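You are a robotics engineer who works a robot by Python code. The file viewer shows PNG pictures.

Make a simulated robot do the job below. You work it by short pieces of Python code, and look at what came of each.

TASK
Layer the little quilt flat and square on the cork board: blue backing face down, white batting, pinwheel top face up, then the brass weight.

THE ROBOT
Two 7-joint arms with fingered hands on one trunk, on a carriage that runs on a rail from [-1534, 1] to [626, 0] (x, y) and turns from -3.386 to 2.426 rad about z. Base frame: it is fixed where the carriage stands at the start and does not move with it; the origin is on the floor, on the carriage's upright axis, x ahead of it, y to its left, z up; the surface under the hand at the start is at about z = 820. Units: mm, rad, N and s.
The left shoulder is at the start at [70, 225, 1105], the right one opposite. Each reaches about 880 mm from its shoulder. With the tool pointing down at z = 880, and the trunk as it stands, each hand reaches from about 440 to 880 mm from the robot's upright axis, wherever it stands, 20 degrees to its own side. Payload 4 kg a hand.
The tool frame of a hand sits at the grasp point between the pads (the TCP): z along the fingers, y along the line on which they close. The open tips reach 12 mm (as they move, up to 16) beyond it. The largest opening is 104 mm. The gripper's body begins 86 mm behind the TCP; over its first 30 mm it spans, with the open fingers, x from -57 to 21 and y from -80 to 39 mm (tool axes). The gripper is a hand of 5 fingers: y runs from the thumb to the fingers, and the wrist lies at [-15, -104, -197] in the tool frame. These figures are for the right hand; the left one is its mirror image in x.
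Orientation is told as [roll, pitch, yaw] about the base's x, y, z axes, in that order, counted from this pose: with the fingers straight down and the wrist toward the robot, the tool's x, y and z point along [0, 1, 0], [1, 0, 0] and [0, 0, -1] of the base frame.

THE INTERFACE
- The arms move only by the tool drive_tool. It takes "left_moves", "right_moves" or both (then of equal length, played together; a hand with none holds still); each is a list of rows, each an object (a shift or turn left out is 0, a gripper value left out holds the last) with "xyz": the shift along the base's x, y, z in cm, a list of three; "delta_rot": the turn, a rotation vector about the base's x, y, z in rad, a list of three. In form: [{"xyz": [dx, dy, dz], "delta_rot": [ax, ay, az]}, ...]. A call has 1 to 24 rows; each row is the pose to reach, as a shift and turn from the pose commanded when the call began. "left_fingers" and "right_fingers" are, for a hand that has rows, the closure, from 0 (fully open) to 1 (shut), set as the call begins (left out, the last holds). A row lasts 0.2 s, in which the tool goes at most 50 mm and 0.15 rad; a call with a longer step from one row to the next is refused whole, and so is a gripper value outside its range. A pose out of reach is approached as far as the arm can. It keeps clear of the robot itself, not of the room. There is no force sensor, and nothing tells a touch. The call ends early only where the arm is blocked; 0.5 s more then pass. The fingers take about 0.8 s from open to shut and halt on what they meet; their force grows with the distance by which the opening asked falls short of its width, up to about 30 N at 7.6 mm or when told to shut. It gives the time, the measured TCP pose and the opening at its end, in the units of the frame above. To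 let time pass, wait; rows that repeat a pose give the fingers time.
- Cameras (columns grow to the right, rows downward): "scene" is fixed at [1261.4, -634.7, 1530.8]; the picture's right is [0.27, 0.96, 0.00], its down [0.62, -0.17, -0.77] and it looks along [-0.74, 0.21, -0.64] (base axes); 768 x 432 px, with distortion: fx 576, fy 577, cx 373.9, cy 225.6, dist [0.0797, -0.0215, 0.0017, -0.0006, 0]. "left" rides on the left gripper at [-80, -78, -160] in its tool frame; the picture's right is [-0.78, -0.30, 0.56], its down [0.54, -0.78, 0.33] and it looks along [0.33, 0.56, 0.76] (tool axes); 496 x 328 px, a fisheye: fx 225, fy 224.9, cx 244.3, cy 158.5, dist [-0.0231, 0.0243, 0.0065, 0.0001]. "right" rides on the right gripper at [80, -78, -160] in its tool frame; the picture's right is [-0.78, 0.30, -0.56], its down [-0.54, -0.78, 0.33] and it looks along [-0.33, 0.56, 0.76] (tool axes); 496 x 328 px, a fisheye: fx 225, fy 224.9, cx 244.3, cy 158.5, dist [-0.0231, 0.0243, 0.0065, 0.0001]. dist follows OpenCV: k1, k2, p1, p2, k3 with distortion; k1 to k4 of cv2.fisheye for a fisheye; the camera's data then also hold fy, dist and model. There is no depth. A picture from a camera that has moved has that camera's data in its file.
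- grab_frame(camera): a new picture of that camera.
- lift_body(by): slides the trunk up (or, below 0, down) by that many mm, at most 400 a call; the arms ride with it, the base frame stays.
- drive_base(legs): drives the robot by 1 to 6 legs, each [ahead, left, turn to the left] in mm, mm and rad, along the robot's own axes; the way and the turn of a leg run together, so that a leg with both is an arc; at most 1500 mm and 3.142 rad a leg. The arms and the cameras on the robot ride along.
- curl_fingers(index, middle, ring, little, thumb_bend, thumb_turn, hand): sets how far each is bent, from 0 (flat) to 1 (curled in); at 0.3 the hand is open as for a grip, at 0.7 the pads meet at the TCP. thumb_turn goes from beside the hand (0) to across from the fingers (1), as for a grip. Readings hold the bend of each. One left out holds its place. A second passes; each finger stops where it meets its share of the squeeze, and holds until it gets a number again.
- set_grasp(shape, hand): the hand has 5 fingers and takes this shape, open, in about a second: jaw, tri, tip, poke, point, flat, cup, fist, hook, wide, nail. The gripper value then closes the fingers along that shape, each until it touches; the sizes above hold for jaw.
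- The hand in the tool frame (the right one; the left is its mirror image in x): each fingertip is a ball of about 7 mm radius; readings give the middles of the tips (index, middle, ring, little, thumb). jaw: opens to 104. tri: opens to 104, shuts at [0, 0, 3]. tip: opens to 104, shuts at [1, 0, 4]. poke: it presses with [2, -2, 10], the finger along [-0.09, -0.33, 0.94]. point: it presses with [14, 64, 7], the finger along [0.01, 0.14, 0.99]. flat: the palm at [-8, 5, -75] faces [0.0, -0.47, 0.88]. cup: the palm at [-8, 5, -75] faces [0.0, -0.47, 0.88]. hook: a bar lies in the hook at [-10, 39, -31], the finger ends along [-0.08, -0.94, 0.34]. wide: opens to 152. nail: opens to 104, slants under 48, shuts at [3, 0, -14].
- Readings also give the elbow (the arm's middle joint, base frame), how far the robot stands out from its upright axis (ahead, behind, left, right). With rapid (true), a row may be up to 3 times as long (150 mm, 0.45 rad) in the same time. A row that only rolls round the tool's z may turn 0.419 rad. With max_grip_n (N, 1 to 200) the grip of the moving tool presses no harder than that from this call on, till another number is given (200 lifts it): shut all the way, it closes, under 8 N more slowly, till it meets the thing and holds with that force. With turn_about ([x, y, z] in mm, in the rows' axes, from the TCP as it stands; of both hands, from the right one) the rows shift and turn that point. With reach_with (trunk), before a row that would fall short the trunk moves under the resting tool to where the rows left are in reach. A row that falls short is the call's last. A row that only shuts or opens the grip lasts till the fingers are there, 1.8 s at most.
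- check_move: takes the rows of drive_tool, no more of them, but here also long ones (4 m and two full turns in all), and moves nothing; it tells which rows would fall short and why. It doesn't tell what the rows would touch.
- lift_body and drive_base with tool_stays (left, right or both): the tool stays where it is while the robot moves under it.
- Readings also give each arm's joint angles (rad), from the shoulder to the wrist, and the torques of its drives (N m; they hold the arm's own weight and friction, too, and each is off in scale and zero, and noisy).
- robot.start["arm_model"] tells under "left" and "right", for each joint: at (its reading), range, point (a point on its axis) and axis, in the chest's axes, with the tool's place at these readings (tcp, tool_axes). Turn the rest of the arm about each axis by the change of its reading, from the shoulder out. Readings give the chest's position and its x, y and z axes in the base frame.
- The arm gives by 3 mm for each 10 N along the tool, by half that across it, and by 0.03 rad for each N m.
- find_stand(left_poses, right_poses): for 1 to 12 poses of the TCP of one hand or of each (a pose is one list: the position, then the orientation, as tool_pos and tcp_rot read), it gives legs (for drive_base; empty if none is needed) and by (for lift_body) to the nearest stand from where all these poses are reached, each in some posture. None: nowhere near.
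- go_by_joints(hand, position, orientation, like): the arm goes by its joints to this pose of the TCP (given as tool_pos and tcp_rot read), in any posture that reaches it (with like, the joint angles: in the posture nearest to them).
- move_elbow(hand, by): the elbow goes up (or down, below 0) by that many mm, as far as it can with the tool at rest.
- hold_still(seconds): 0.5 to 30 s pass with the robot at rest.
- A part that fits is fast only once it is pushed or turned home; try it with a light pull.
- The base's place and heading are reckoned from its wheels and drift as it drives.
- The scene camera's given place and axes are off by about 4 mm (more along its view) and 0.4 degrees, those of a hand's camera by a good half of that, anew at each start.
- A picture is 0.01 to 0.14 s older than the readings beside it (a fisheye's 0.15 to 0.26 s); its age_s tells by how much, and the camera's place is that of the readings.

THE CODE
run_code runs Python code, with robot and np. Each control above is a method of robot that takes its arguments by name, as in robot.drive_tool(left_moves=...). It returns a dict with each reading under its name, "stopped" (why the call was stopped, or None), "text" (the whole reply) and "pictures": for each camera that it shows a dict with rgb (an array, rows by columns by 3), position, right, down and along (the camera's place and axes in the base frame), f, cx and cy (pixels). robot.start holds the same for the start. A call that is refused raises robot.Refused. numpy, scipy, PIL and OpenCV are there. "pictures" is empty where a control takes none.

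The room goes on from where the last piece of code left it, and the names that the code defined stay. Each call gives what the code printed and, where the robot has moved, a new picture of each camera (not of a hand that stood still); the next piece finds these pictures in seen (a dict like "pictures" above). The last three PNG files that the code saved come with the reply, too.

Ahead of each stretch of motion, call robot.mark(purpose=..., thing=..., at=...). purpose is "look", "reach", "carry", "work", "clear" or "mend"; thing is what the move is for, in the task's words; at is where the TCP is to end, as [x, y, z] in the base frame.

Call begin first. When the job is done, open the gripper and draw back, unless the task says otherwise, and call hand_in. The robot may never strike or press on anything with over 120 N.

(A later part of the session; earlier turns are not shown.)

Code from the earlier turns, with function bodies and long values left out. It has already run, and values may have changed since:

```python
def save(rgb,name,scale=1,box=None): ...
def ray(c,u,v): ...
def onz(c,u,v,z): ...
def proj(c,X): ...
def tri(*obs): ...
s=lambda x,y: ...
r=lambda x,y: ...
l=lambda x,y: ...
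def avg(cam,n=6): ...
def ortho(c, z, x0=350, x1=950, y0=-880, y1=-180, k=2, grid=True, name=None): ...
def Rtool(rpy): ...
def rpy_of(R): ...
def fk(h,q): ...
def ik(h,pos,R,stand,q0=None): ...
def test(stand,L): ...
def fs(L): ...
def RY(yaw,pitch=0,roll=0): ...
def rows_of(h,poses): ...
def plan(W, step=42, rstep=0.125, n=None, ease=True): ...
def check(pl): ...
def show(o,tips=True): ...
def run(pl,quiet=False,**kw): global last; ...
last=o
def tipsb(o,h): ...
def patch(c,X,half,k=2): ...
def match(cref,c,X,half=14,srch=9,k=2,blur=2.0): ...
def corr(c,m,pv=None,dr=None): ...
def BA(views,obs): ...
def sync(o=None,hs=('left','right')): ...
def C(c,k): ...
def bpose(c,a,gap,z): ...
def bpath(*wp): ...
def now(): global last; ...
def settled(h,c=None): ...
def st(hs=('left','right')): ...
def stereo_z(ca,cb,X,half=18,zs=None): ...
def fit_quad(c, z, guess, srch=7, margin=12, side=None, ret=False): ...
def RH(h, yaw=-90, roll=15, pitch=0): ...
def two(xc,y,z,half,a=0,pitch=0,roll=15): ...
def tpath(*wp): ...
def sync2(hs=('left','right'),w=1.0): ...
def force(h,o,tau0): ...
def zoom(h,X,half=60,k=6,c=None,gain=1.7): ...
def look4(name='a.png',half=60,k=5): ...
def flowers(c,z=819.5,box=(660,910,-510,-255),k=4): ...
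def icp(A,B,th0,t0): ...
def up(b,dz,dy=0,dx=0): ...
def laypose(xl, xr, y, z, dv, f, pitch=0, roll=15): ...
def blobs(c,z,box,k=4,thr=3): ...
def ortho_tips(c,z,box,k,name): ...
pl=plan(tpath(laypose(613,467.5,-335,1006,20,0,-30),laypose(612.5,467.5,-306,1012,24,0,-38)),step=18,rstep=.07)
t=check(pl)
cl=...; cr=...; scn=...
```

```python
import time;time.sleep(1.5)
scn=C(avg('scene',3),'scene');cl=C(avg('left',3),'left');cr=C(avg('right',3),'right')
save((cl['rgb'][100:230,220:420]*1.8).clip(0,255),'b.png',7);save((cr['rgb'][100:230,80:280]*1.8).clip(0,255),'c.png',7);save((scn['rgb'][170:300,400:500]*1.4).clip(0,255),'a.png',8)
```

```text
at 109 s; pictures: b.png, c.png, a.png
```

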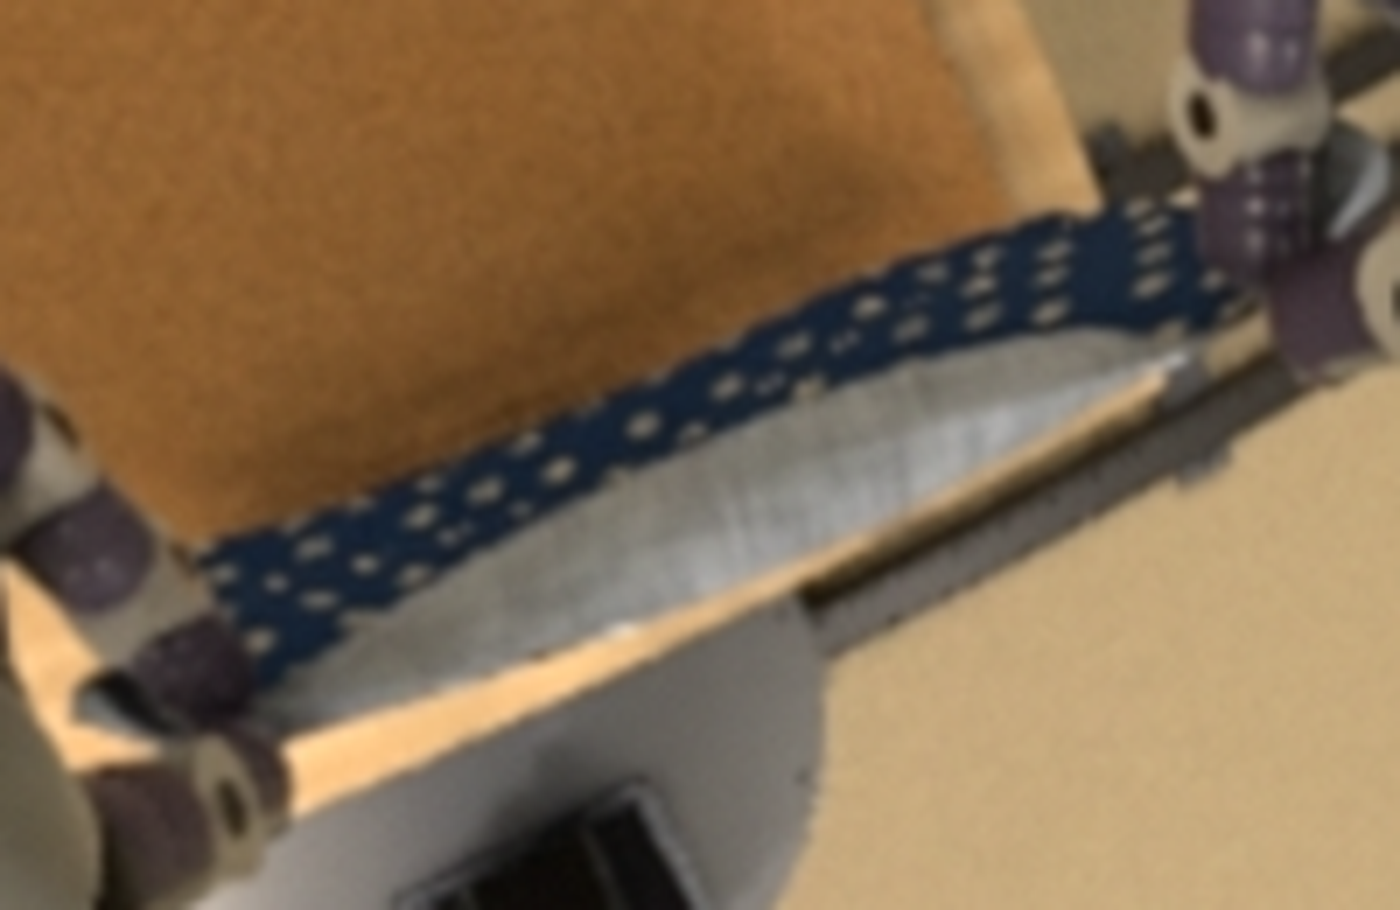

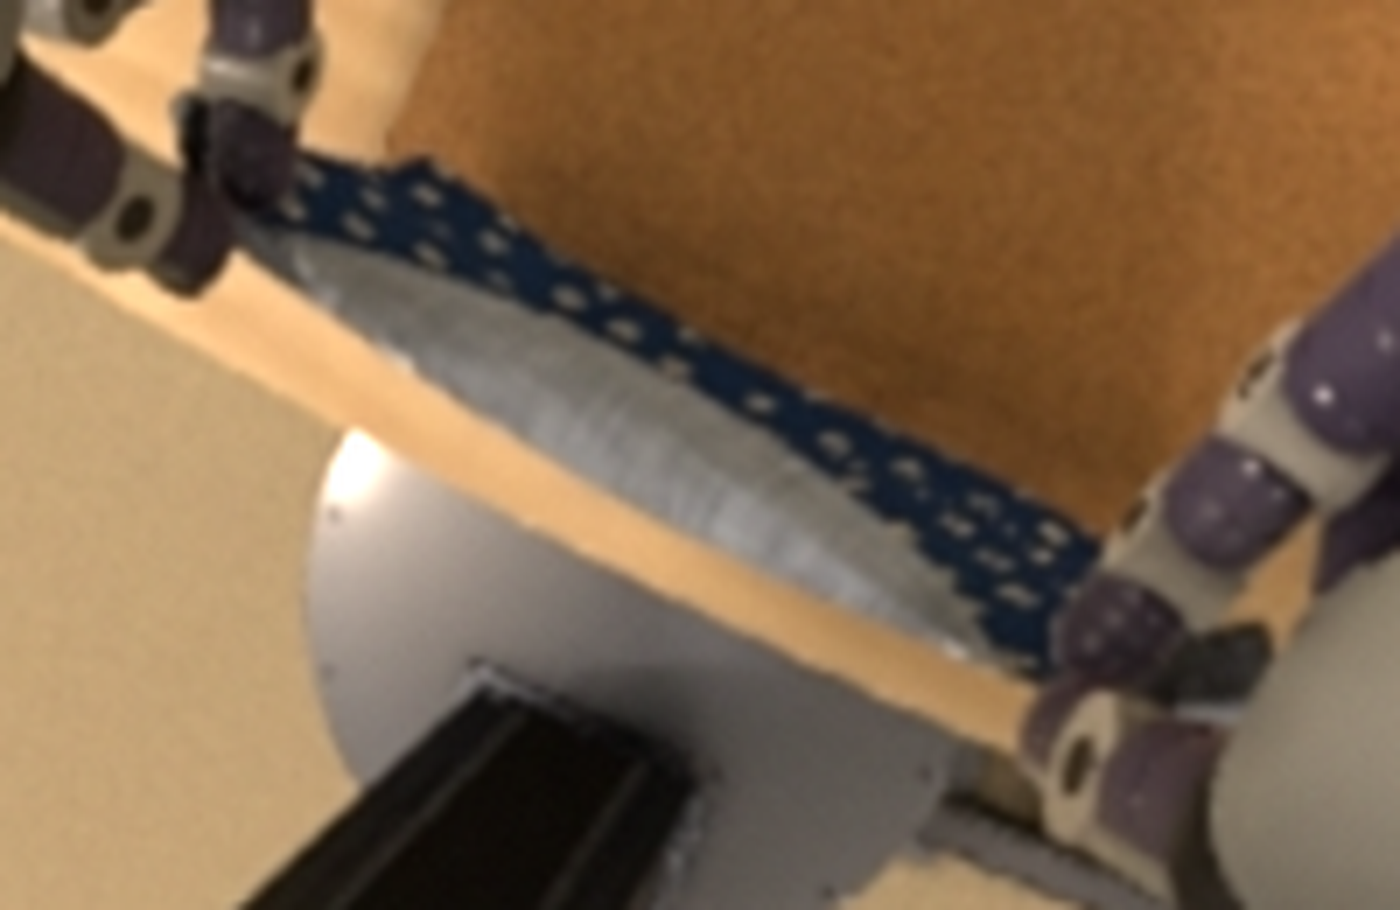

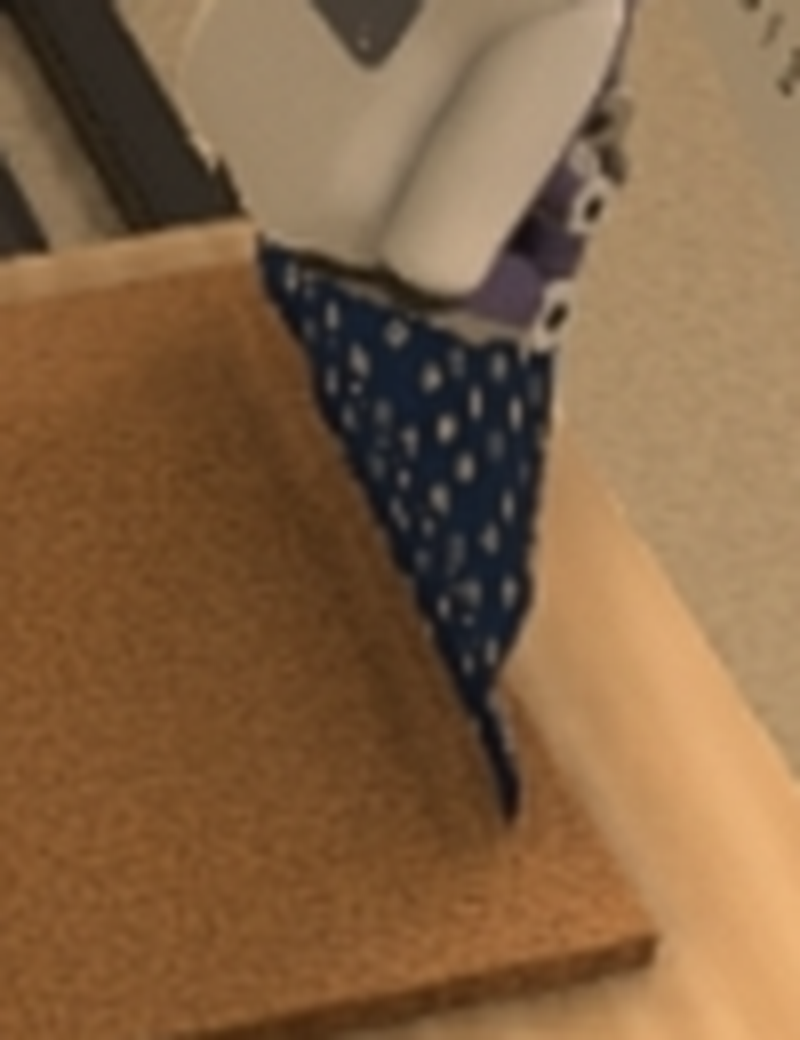

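```python
print(tri((scn,463.3,273),(cr,140.2,121.8)))
print(tri((scn,431.8,201),(cl,368,129.8)),tri((scn,431.8,201),(cl,360,132)))
```

```text
(array([ 641.4, -305.1,  850.1]), [1.2, 1.2])
(array([ 409.7, -278.3,  823.3]), [2.3, 2.3]) (array([ 433.4, -286.5,  842.5]), [0.7, 0.7])
at 109 s; pictures: none, as the robot has not moved
```

```python
robot.mark(purpose='carry',thing='blue backing',at=[613,-447,846])
def laypose(xl,xr,y,z,dv,f,pitch=0,roll=15,s=1):
    dy,dz=s*dv/2*np.sin(f*np.pi/2),dv/2*np.cos(f*np.pi/2)
    return {'left':(np.array([xl,y-dy,z-dz]),RH('left',-90,roll,pitch)),'right':(np.array([xr,y+dy,z+dz]),RH('right',-90,roll,pitch))}
xl,xr=612,467.5
wp=[laypose(xl,xr,-307,998,29,0,-38,s=-1),laypose(xl,xr,-331,982,29,.1,-33,s=-1),laypose(xl,xr,-359,951,29,.3,-25,s=-1),laypose(xl,xr,-395,911,29,.55,-15,s=-1),laypose(xl,xr,-428,876,29,.8,-6,s=-1),laypose(xl,xr,-448,857,29,.95,0,s=-1)]
pl=plan(tpath(*wp),step=17,rstep=.07);t=check(pl);print(len(pl['left']),t.split('\n')[0])
if t.startswith('every'):
    o=run(pl);time.sleep(.5);st()
    cl,cr=look4('c.png',half=60,k=5);scn=C(avg('scene',3),'scene')
    ortho(scn,831,390,690,-550,-250,3.5,name='a.png');ortho(cl,831,390,690,-550,-250,3.5,name='b.png')
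```

```text
16 every row is in reach
t 112.7 stopped None chest [619.2, -0.4, 1284.8]
left [ 613.  -434.4  856.7] err [ 1.  -0.9  0.8] rpy [-15.    0.1 -89.7] w 3.6 elb [992.7, -273.6, 1065.7] q [ 0.78  0.47 -1.53  1.96  0.16 -1.27  1.65]
   tool idx [-1.1  6.9  4.6] th [-0.7 -6.5  1.3]  base idx [ 610.8 -441.3  852.5] th [ 612.  -427.9  855.6]
right [ 466.9 -460.9  858.4] err [-0.6  1.6  0.3] rpy [ 15.    0.2 -90.2] w 5.9 elb [152.8, -156.0, 1056.0] q [ 0.22  0.85 -0.78  2.09  0.3  -1.02  1.14]
   tool idx [2.  5.4 3.8] th [-0.4 -8.   1.7]  base idx [ 469.8 -466.3  855.2] th [ 467.  -452.9  856.7]
left settled [ 612.4 -433.6  856. ] err [ 0.4 -0.1  0.2] [-15.1   0.2 -89.8]
right settled [ 467.2 -462.   858.4] err [-0.3  0.4  0.2] [ 14.8   0.3 -90.4]
at 115 s; pictures: scene, right, left, c.png, a.png, b.png
```

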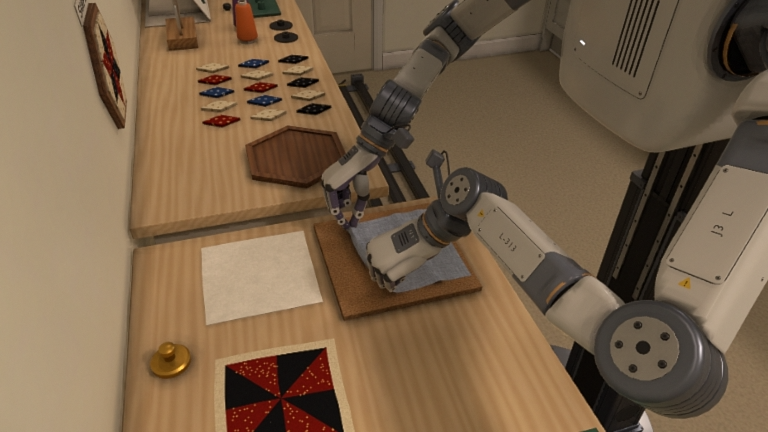

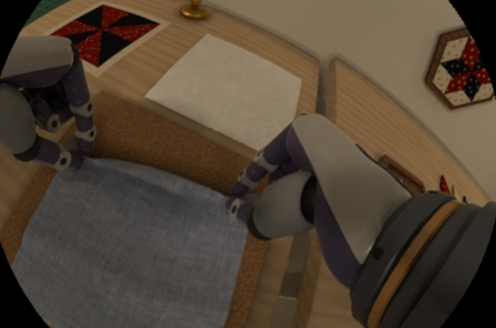

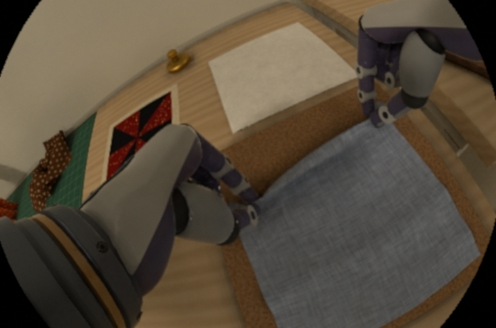

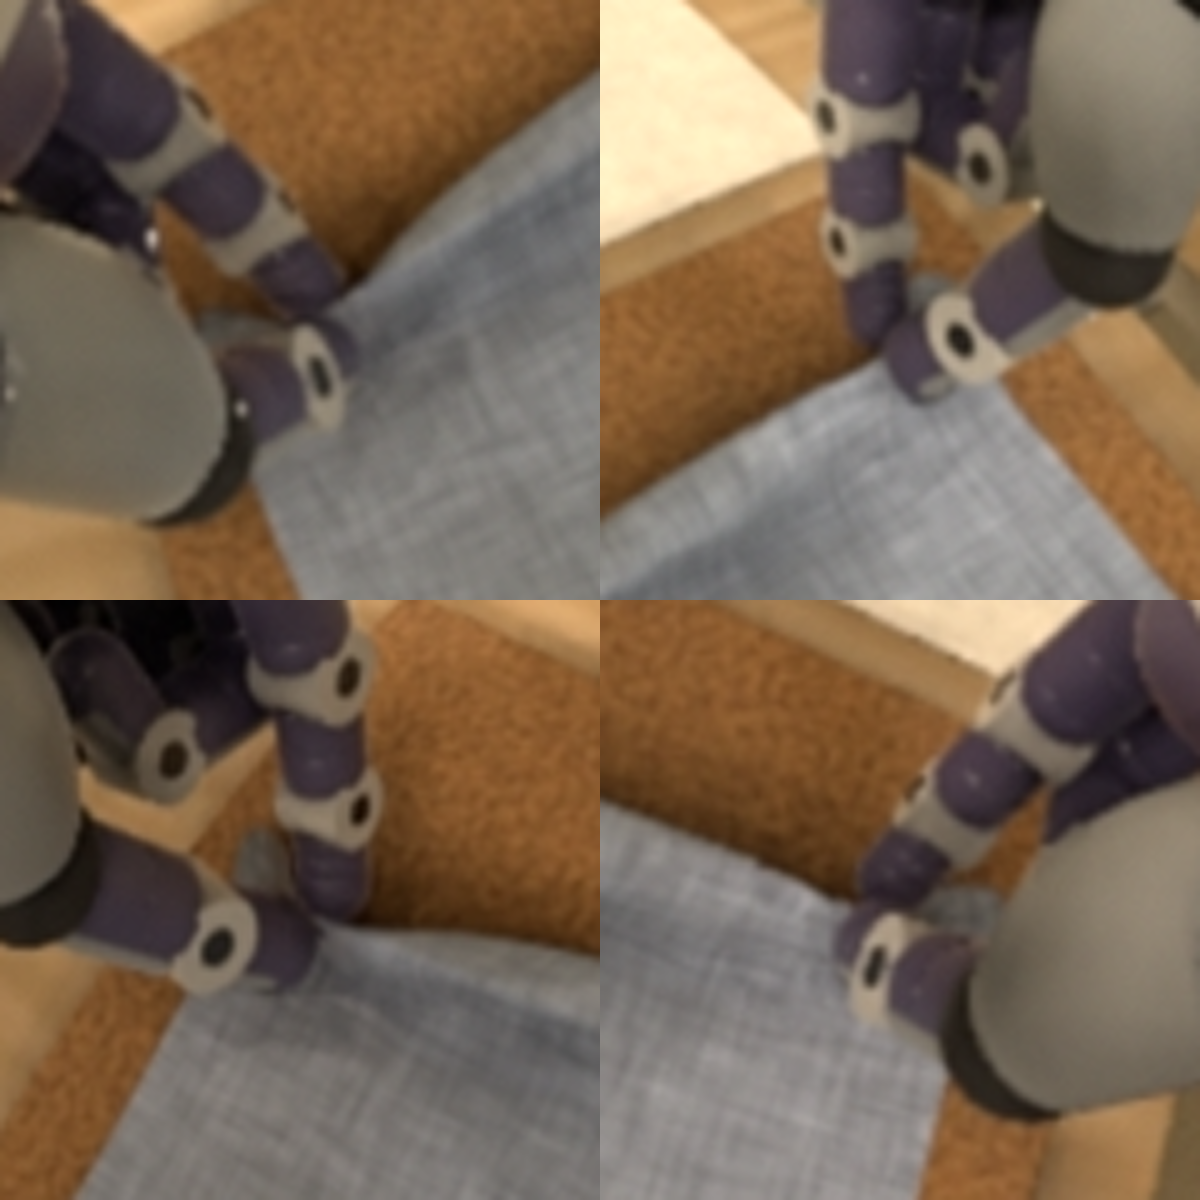

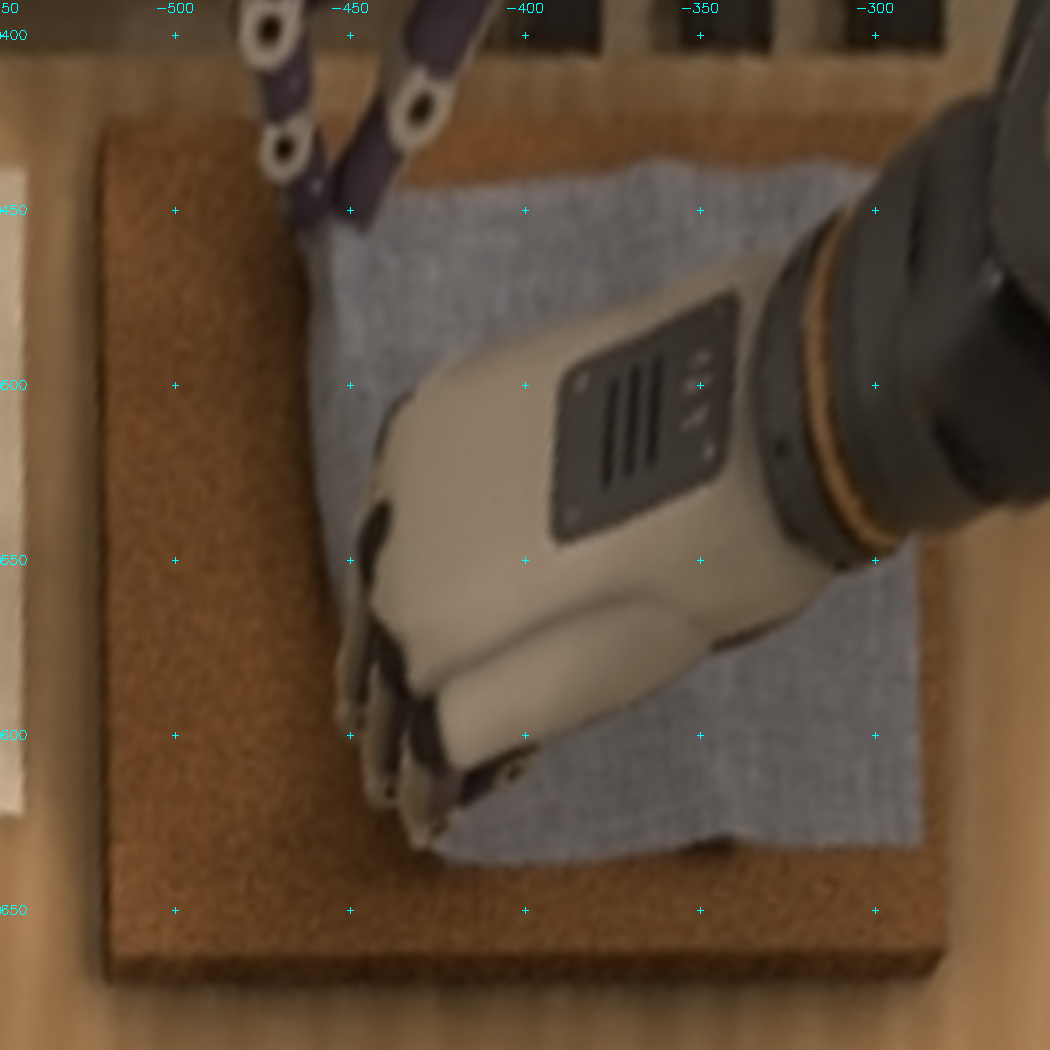

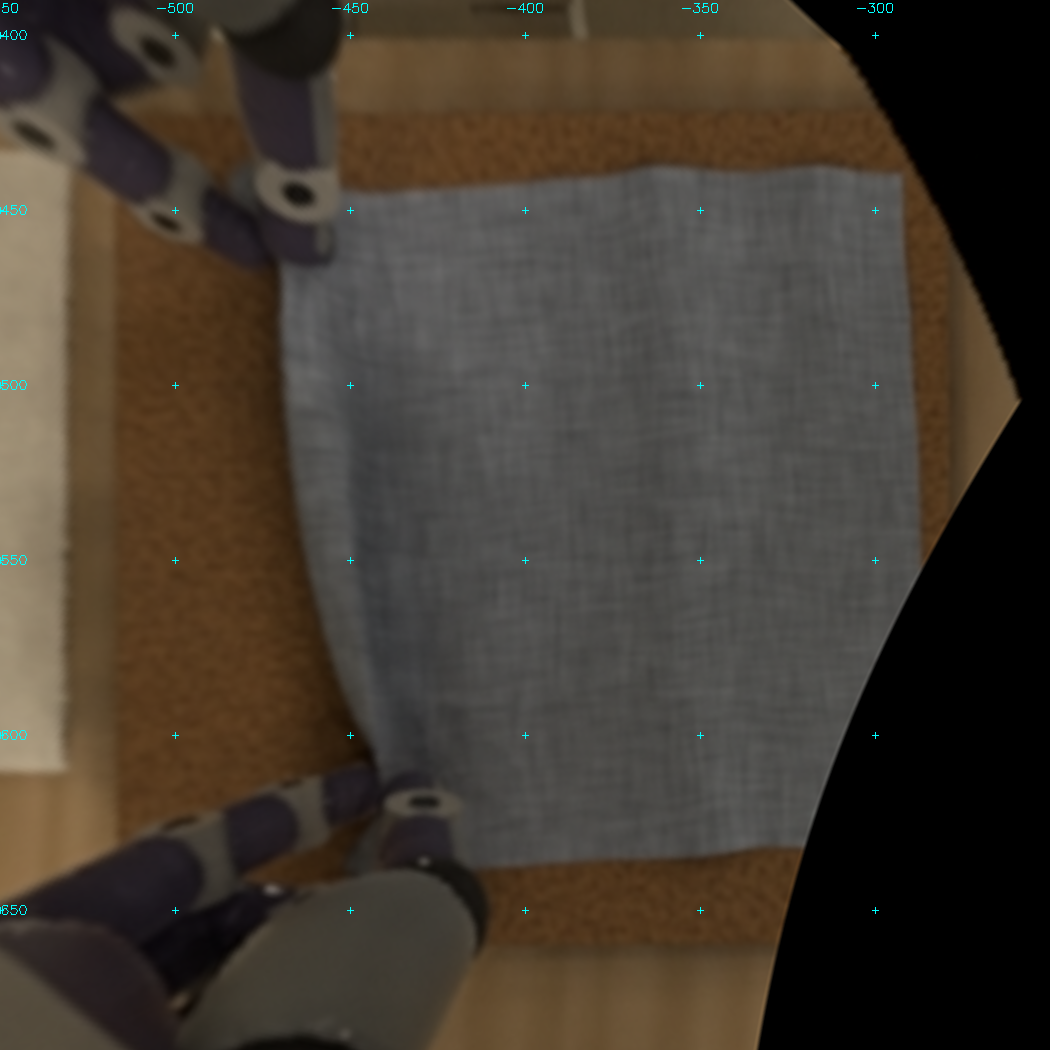

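```python
e1={'left':(np.array([612.5,-444.5,870]),RH('left',pitch=10)),'right':(np.array([467,-467.,871]),RH('right',pitch=10))}
o=run(plan(tpath(e1),n=4));time.sleep(.5)
cl,cr=look4('c.png',half=60,k=5);scn=C(avg('scene',3),'scene')
save((scn['rgb'][180:320,310:490]*1.3).clip(0,255),'a.png',7);ortho(cl,831,390,690,-550,-250,3.5,name='b.png')
```

```text
t 117.5 stopped None chest [619.3, -0.4, 1284.7]
left [ 613.4 -444.8  871.3] err [ 0.9 -0.3  1.3] rpy [-15.3  -9.7 -89.8] w 3.6 elb [995.4, -268.9, 1062.5] q [ 0.77  0.48 -1.57  2.   -0.06 -1.27  1.71]
   tool idx [-1.1  6.9  4.6] th [-0.7 -6.5  1.3]  base idx [ 611.2 -452.3  868.4] th [ 612.4 -438.6  869.1]
right [ 466.1 -466.7  869.1] err [-0.9  0.3 -1.9] rpy [ 15.   -9.9 -89.9] w 5.9 elb [151.0, -129.3, 1055.1] q [ 0.11  0.86 -0.74  2.13  0.07 -0.92  1.21]
   tool idx [2.  5.4 3.8] th [-0.4 -8.   1.7]  base idx [ 469.  -472.6  866.9] th [ 466.1 -459.1  866. ]
at 118 s; pictures: scene, right, left, c.png, a.png, b.png
```

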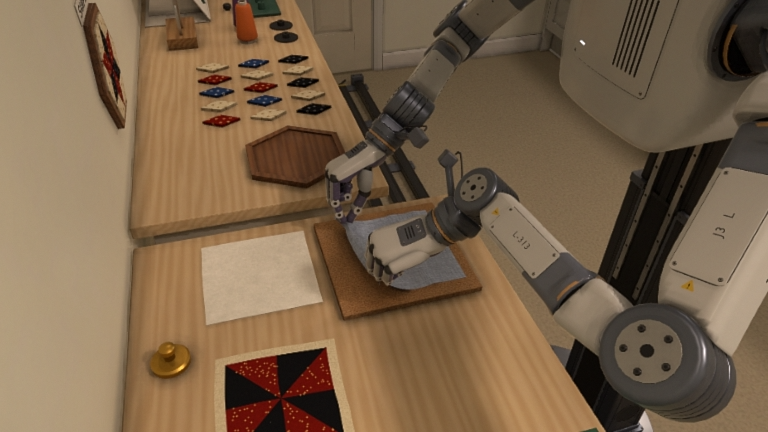

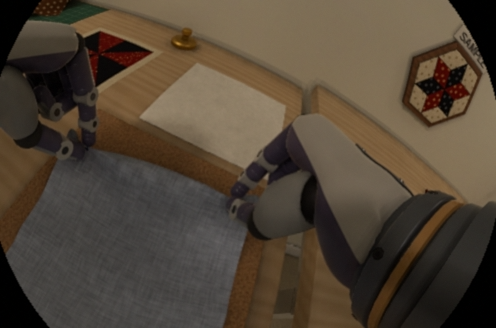

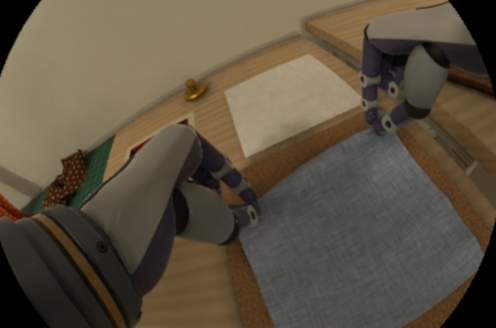

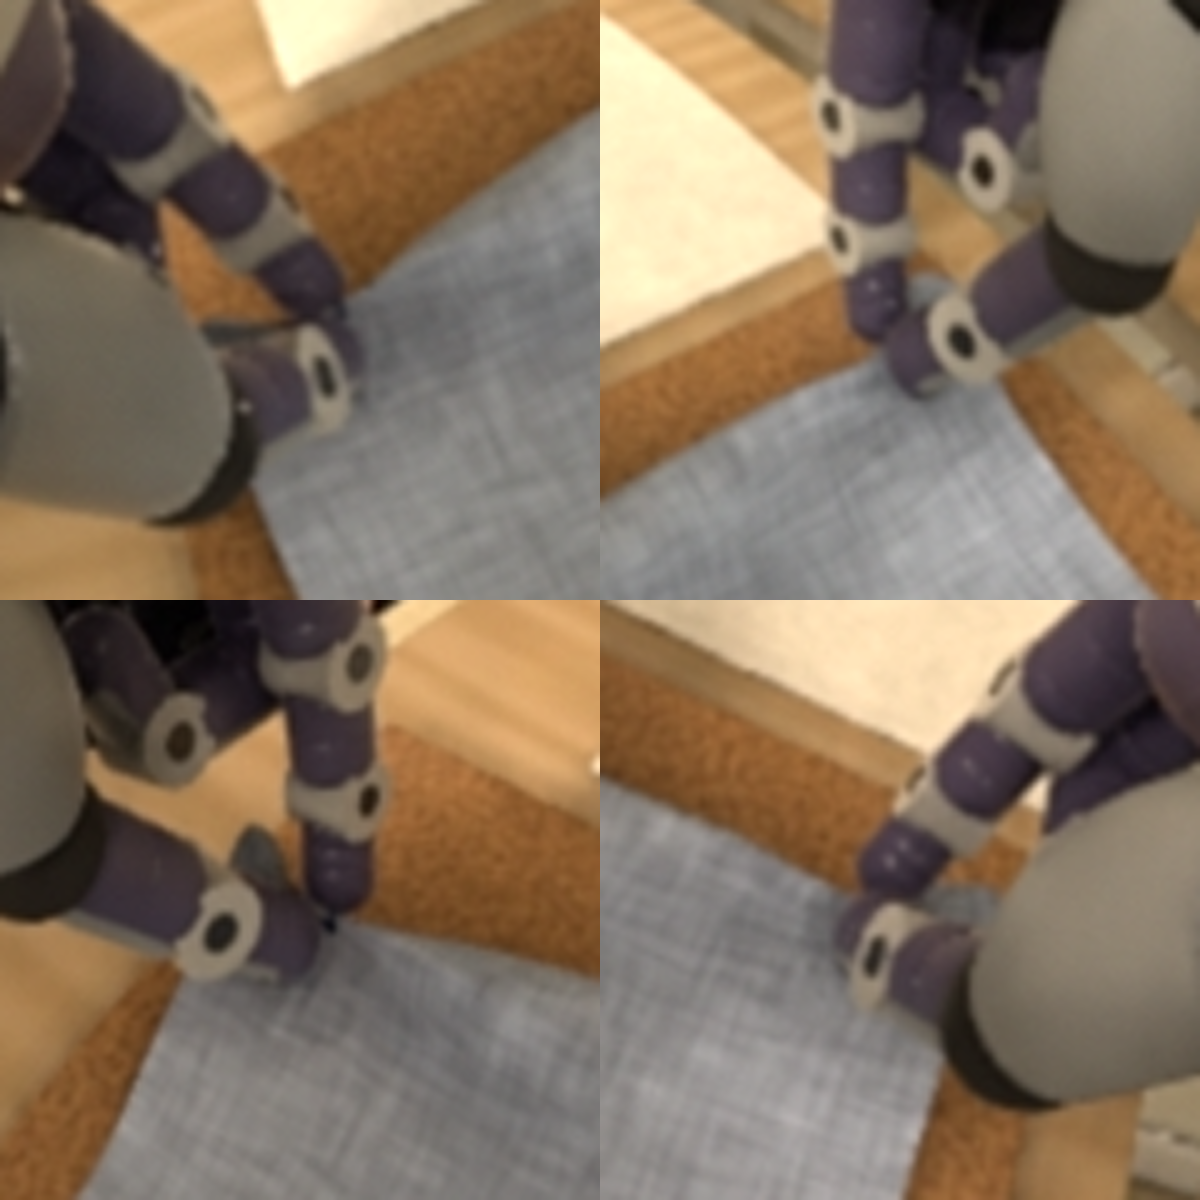

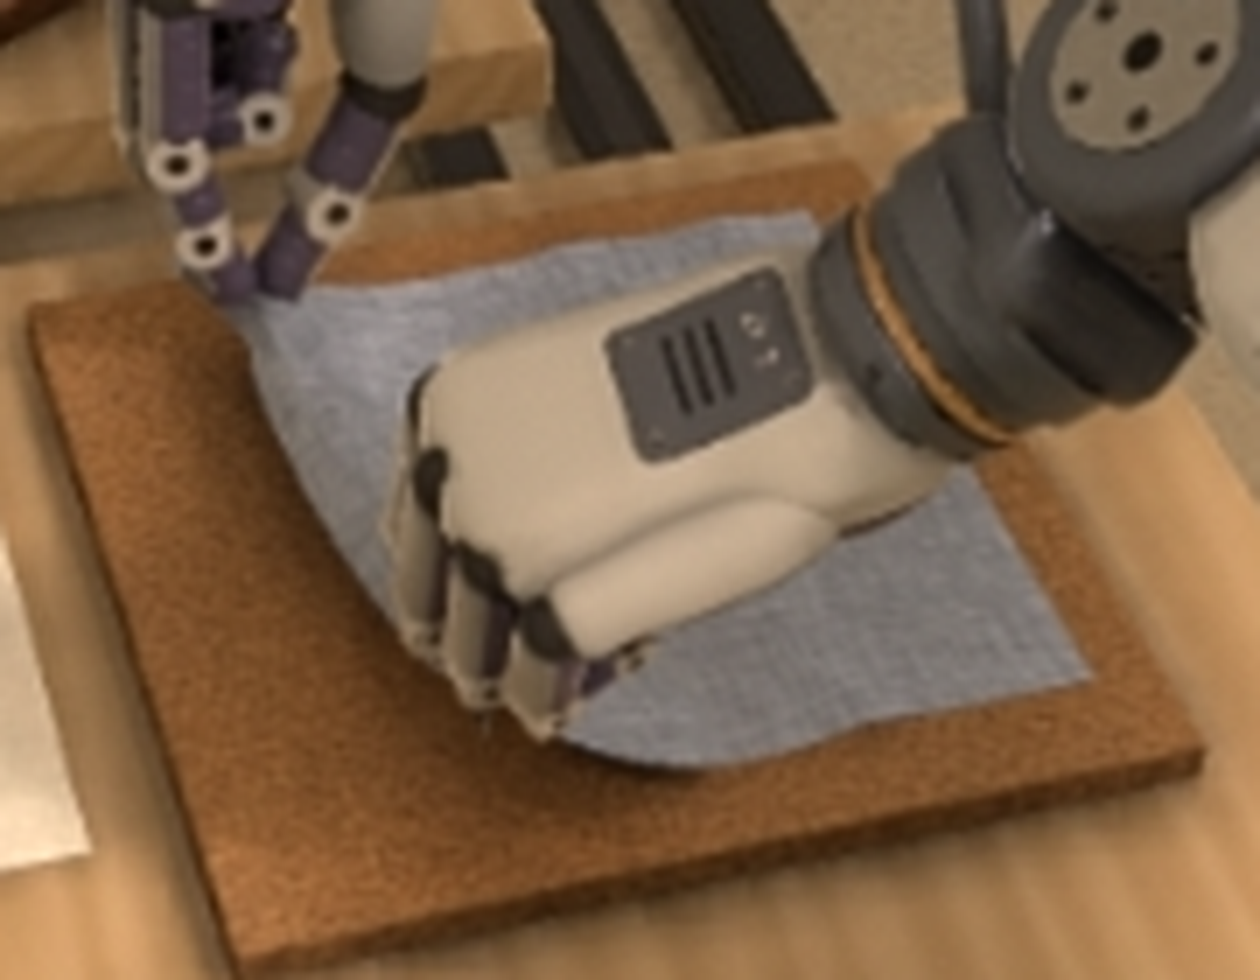

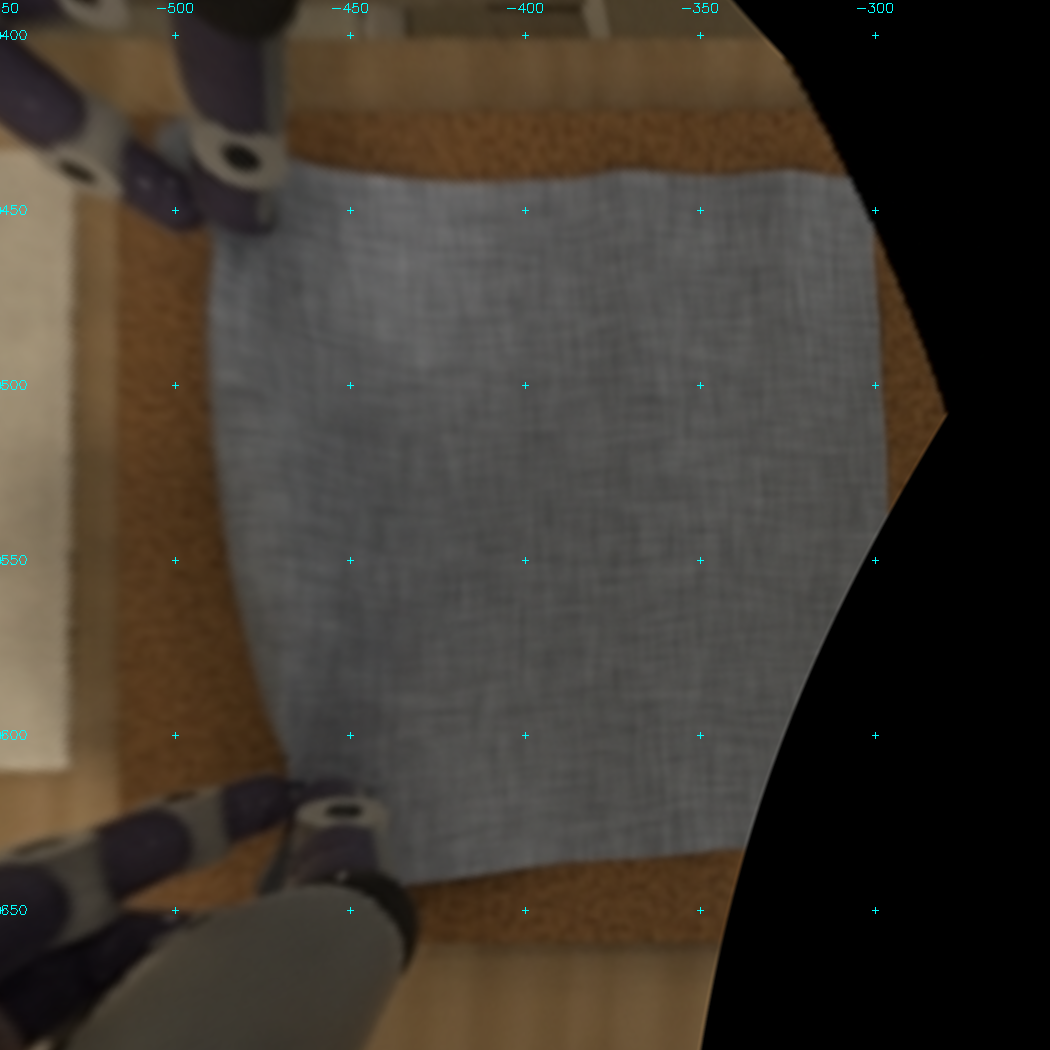

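```python
e2={'left':(e1['left'][0]+[0,-4.5,0],e1['left'][1]),'right':(e1['right'][0]+[0,-.5,0],e1['right'][1])}
o=run(tpath(e2),quiet=True)
robot.mark(purpose='clear',thing='blue backing',at=[612,-452,885])
o=run(tpath(e2,up(e2,2,-1),up(e2,10,-3),up(e2,15,-4)),left_fingers=.6,right_fingers=.6);time.sleep(.5)
cl=C(avg('left',3),'left');cr=C(avg('right',3),'right');scn=C(avg('scene',3),'scene')
save((scn['rgb'][180:320,310:490]*1.3).clip(0,255),'a.png',7);ortho(cl,831,390,690,-550,-250,3.5,name='b.png');ortho(cr,831,390,690,-550,-250,3.5,name='c.png')
```

```text
t 120.4 stopped None chest [619.2, -0.5, 1284.7]
left [ 614.4 -453.1  884.5] err [ 1.9 -0.1 -0.5] rpy [-15.   -9.9 -89.8] w 39.3 elb [997.9, -276.8, 1067.3] q [ 0.79  0.48 -1.54  2.01 -0.02 -1.29  1.68]
   tool idx [ 0.  27.7  3.1] th [  0.  -28.1   2.7]  base idx [ 613.7 -480.9  886.3] th [ 613.6 -425.9  877.1]
right [ 466.9 -471.5  885.5] err [-0.1  0.  -0.5] rpy [ 15.1  -9.9 -89.9] w 40.0 elb [149.7, -138.7, 1058.1] q [ 0.14  0.87 -0.73  2.16  0.11 -0.96  1.2 ]
   tool idx [ 0.8 27.8  4.7] th [  0.  -28.1   2.5]  base idx [ 468.9 -499.6  886. ] th [ 467.5 -444.2  878.3]
at 120 s; pictures: scene, right, left, a.png, b.png, c.png
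```

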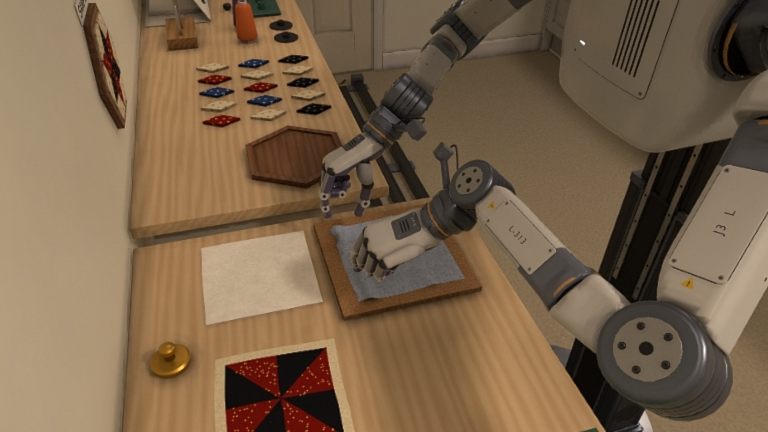

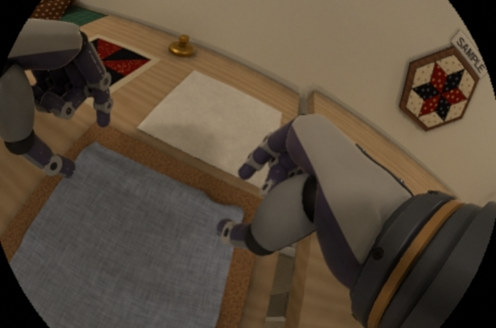

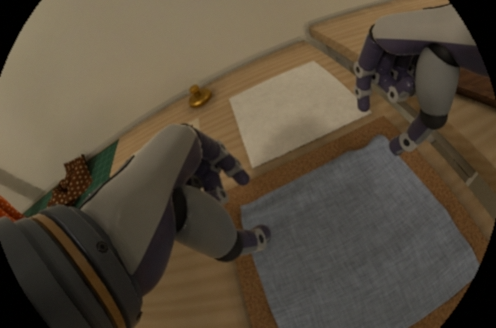

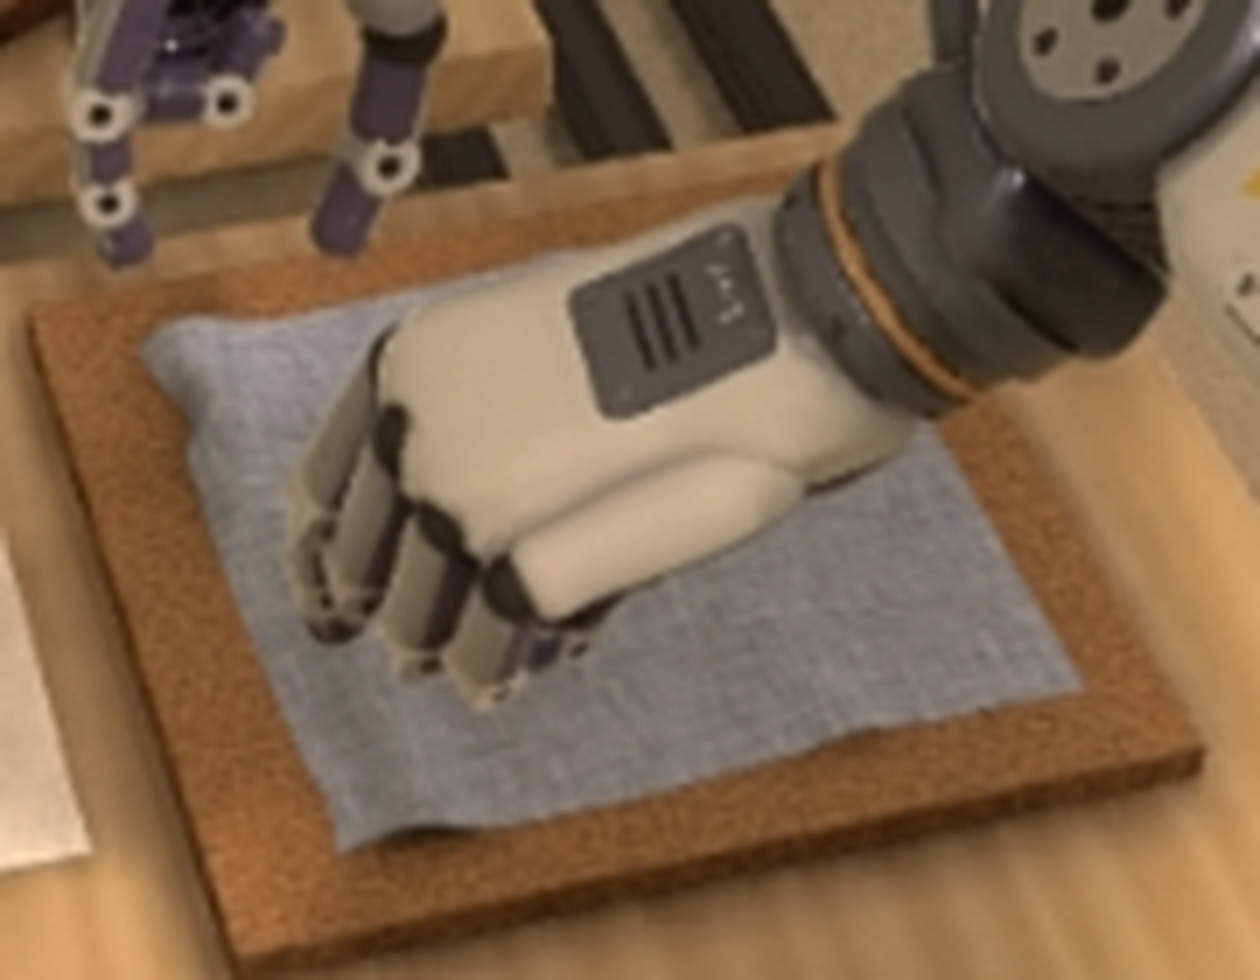

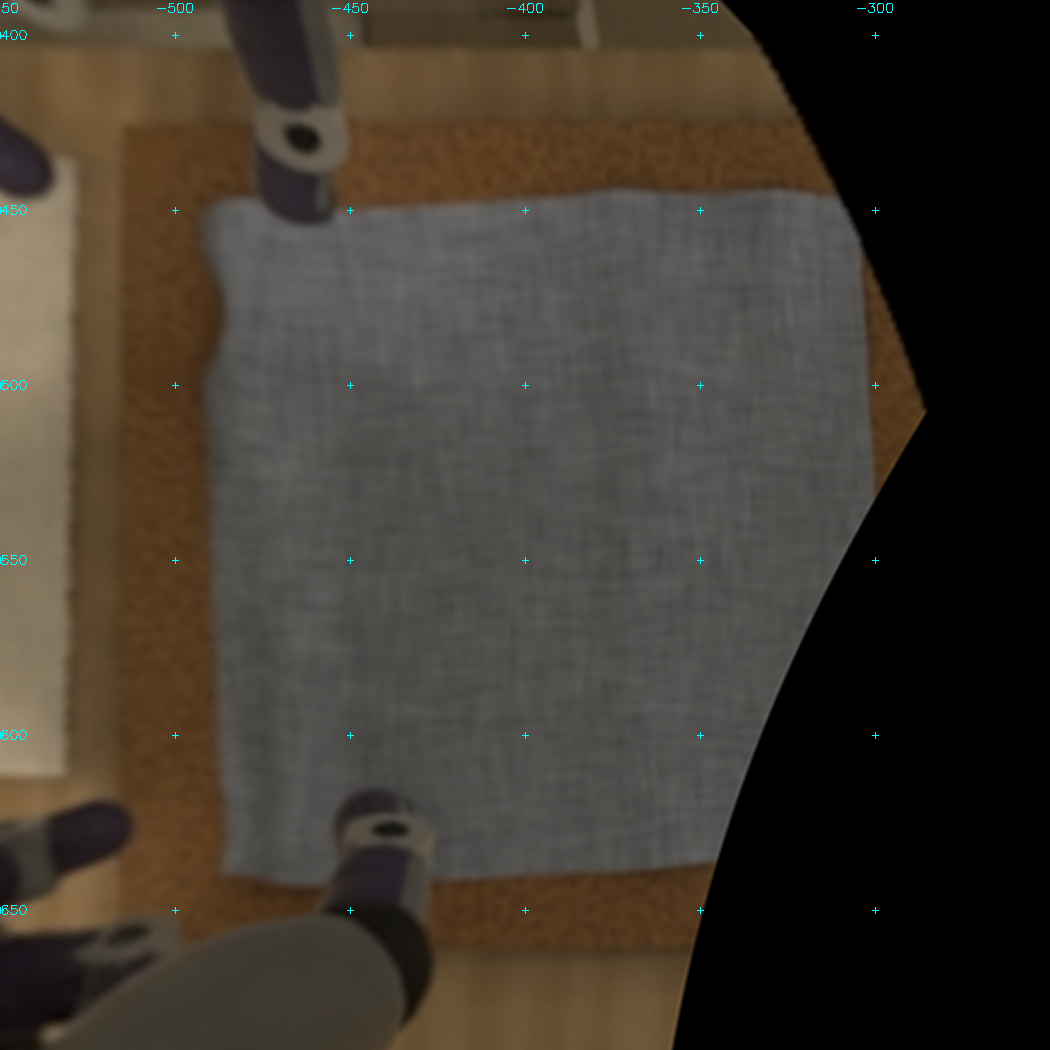

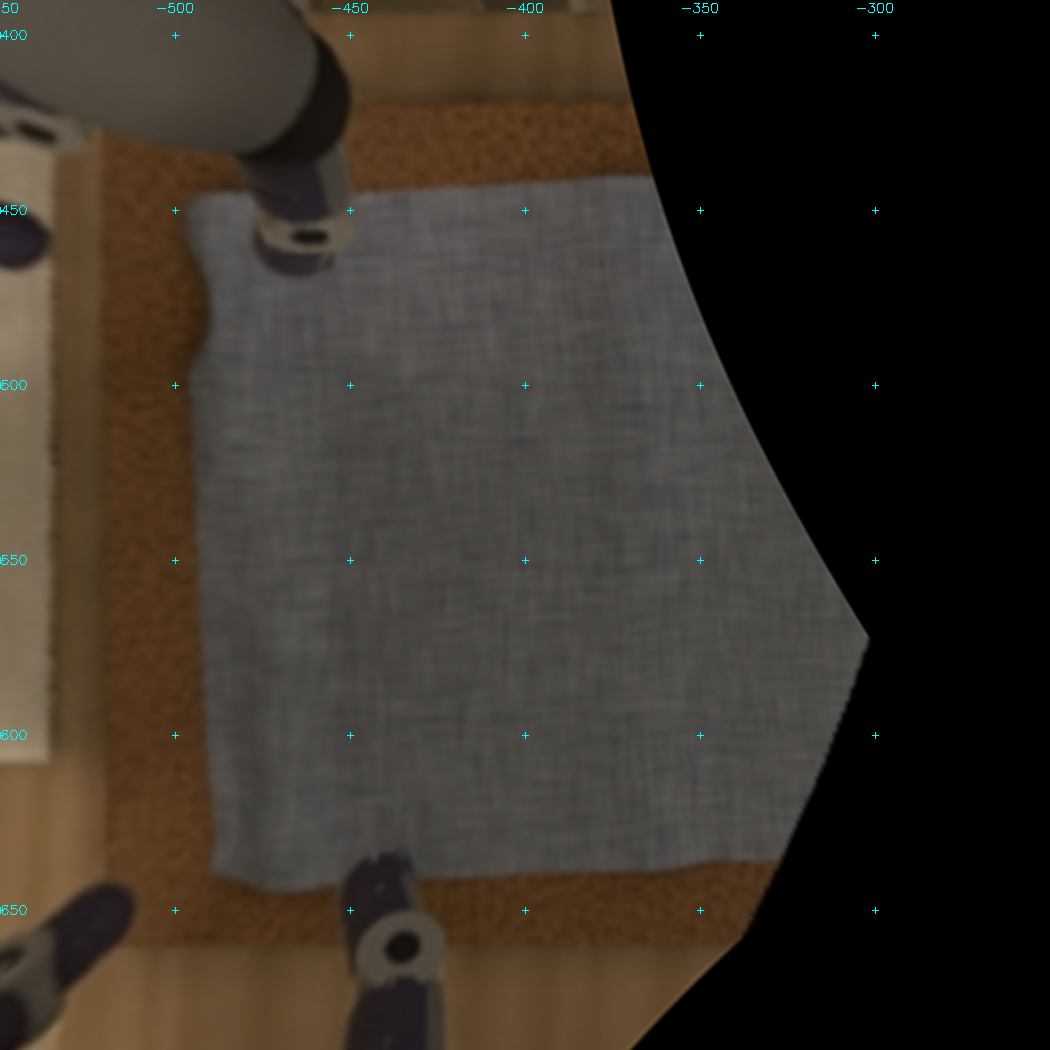

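```python
def tipat(h,X,R,i=0):
    return (np.array(X,float)-R@np.array(last[h+'_fingertips'][i]),R)
def tips2(L_,R_,pitch=-8,i=0):return {'left':tipat('left',L_,RH('left',pitch=pitch),i),'right':tipat('right',R_,RH('right',pitch=pitch),i)}
robot.mark(purpose='work',thing='blue backing',at=[620,-462,845])
pl=plan(tpath(tips2((620,-476,860),(464,-480,860),-4),tips2((620,-475,846),(464,-479,847))),n=4)
for w in(tips2((620,-477,837.5),(464,-480,837.5)),tips2((620,-481,837),(464,-482,837)),tips2((620,-486,837.5),(464,-486,837.5)),tips2((620,-487,846),(464,-487,846)),tips2((620,-490,868),(464,-490,868))):
    for h in pl:pl[h].append(w[h])
o=run(pl);time.sleep(.5)
cl=C(avg('left',3),'left');cr=C(avg('right',3),'right');scn=C(avg('scene',3),'scene')
save((scn['rgb'][180:320,310:490]*1.3).clip(0,255),'a.png',7);ortho(cl,831,390,690,-550,-250,3.5,name='b.png');ortho(cr,831,390,690,-550,-250,3.5,name='c.png')
```

```text
t 122.7 stopped None chest [619.3, -0.8, 1284.3]
left [ 620.2 -463.4  875.2] err [-0.6 -0.4  0.4] rpy [-15.1   8.4 -90. ] w 41.6 elb [993.5, -299.7, 1091.3] q [ 0.9   0.47 -1.46  1.88  0.47 -1.24  1.53]
   tool idx [-0.3 29.1  3.9] th [  0.  -28.1   2.7]  base idx [ 618.9 -491.7  867.3] th [ 619.5 -435.2  876.7]
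right [ 461.7 -461.6  873.8] err [-0.3  1.5 -2.4] rpy [ 15.    8.  -90.1] w 41.7 elb [153.4, -177.7, 1070.0] q [ 0.32  0.87 -0.77  2.08  0.54 -1.14  1.08]
   tool idx [ 0.4 27.9  4.2] th [  0.1 -29.    2.7]  base idx [ 463.1 -488.7  866. ] th [ 462.6 -432.5  875.3]
at 123 s; pictures: scene, right, left, a.png, b.png, c.png
```

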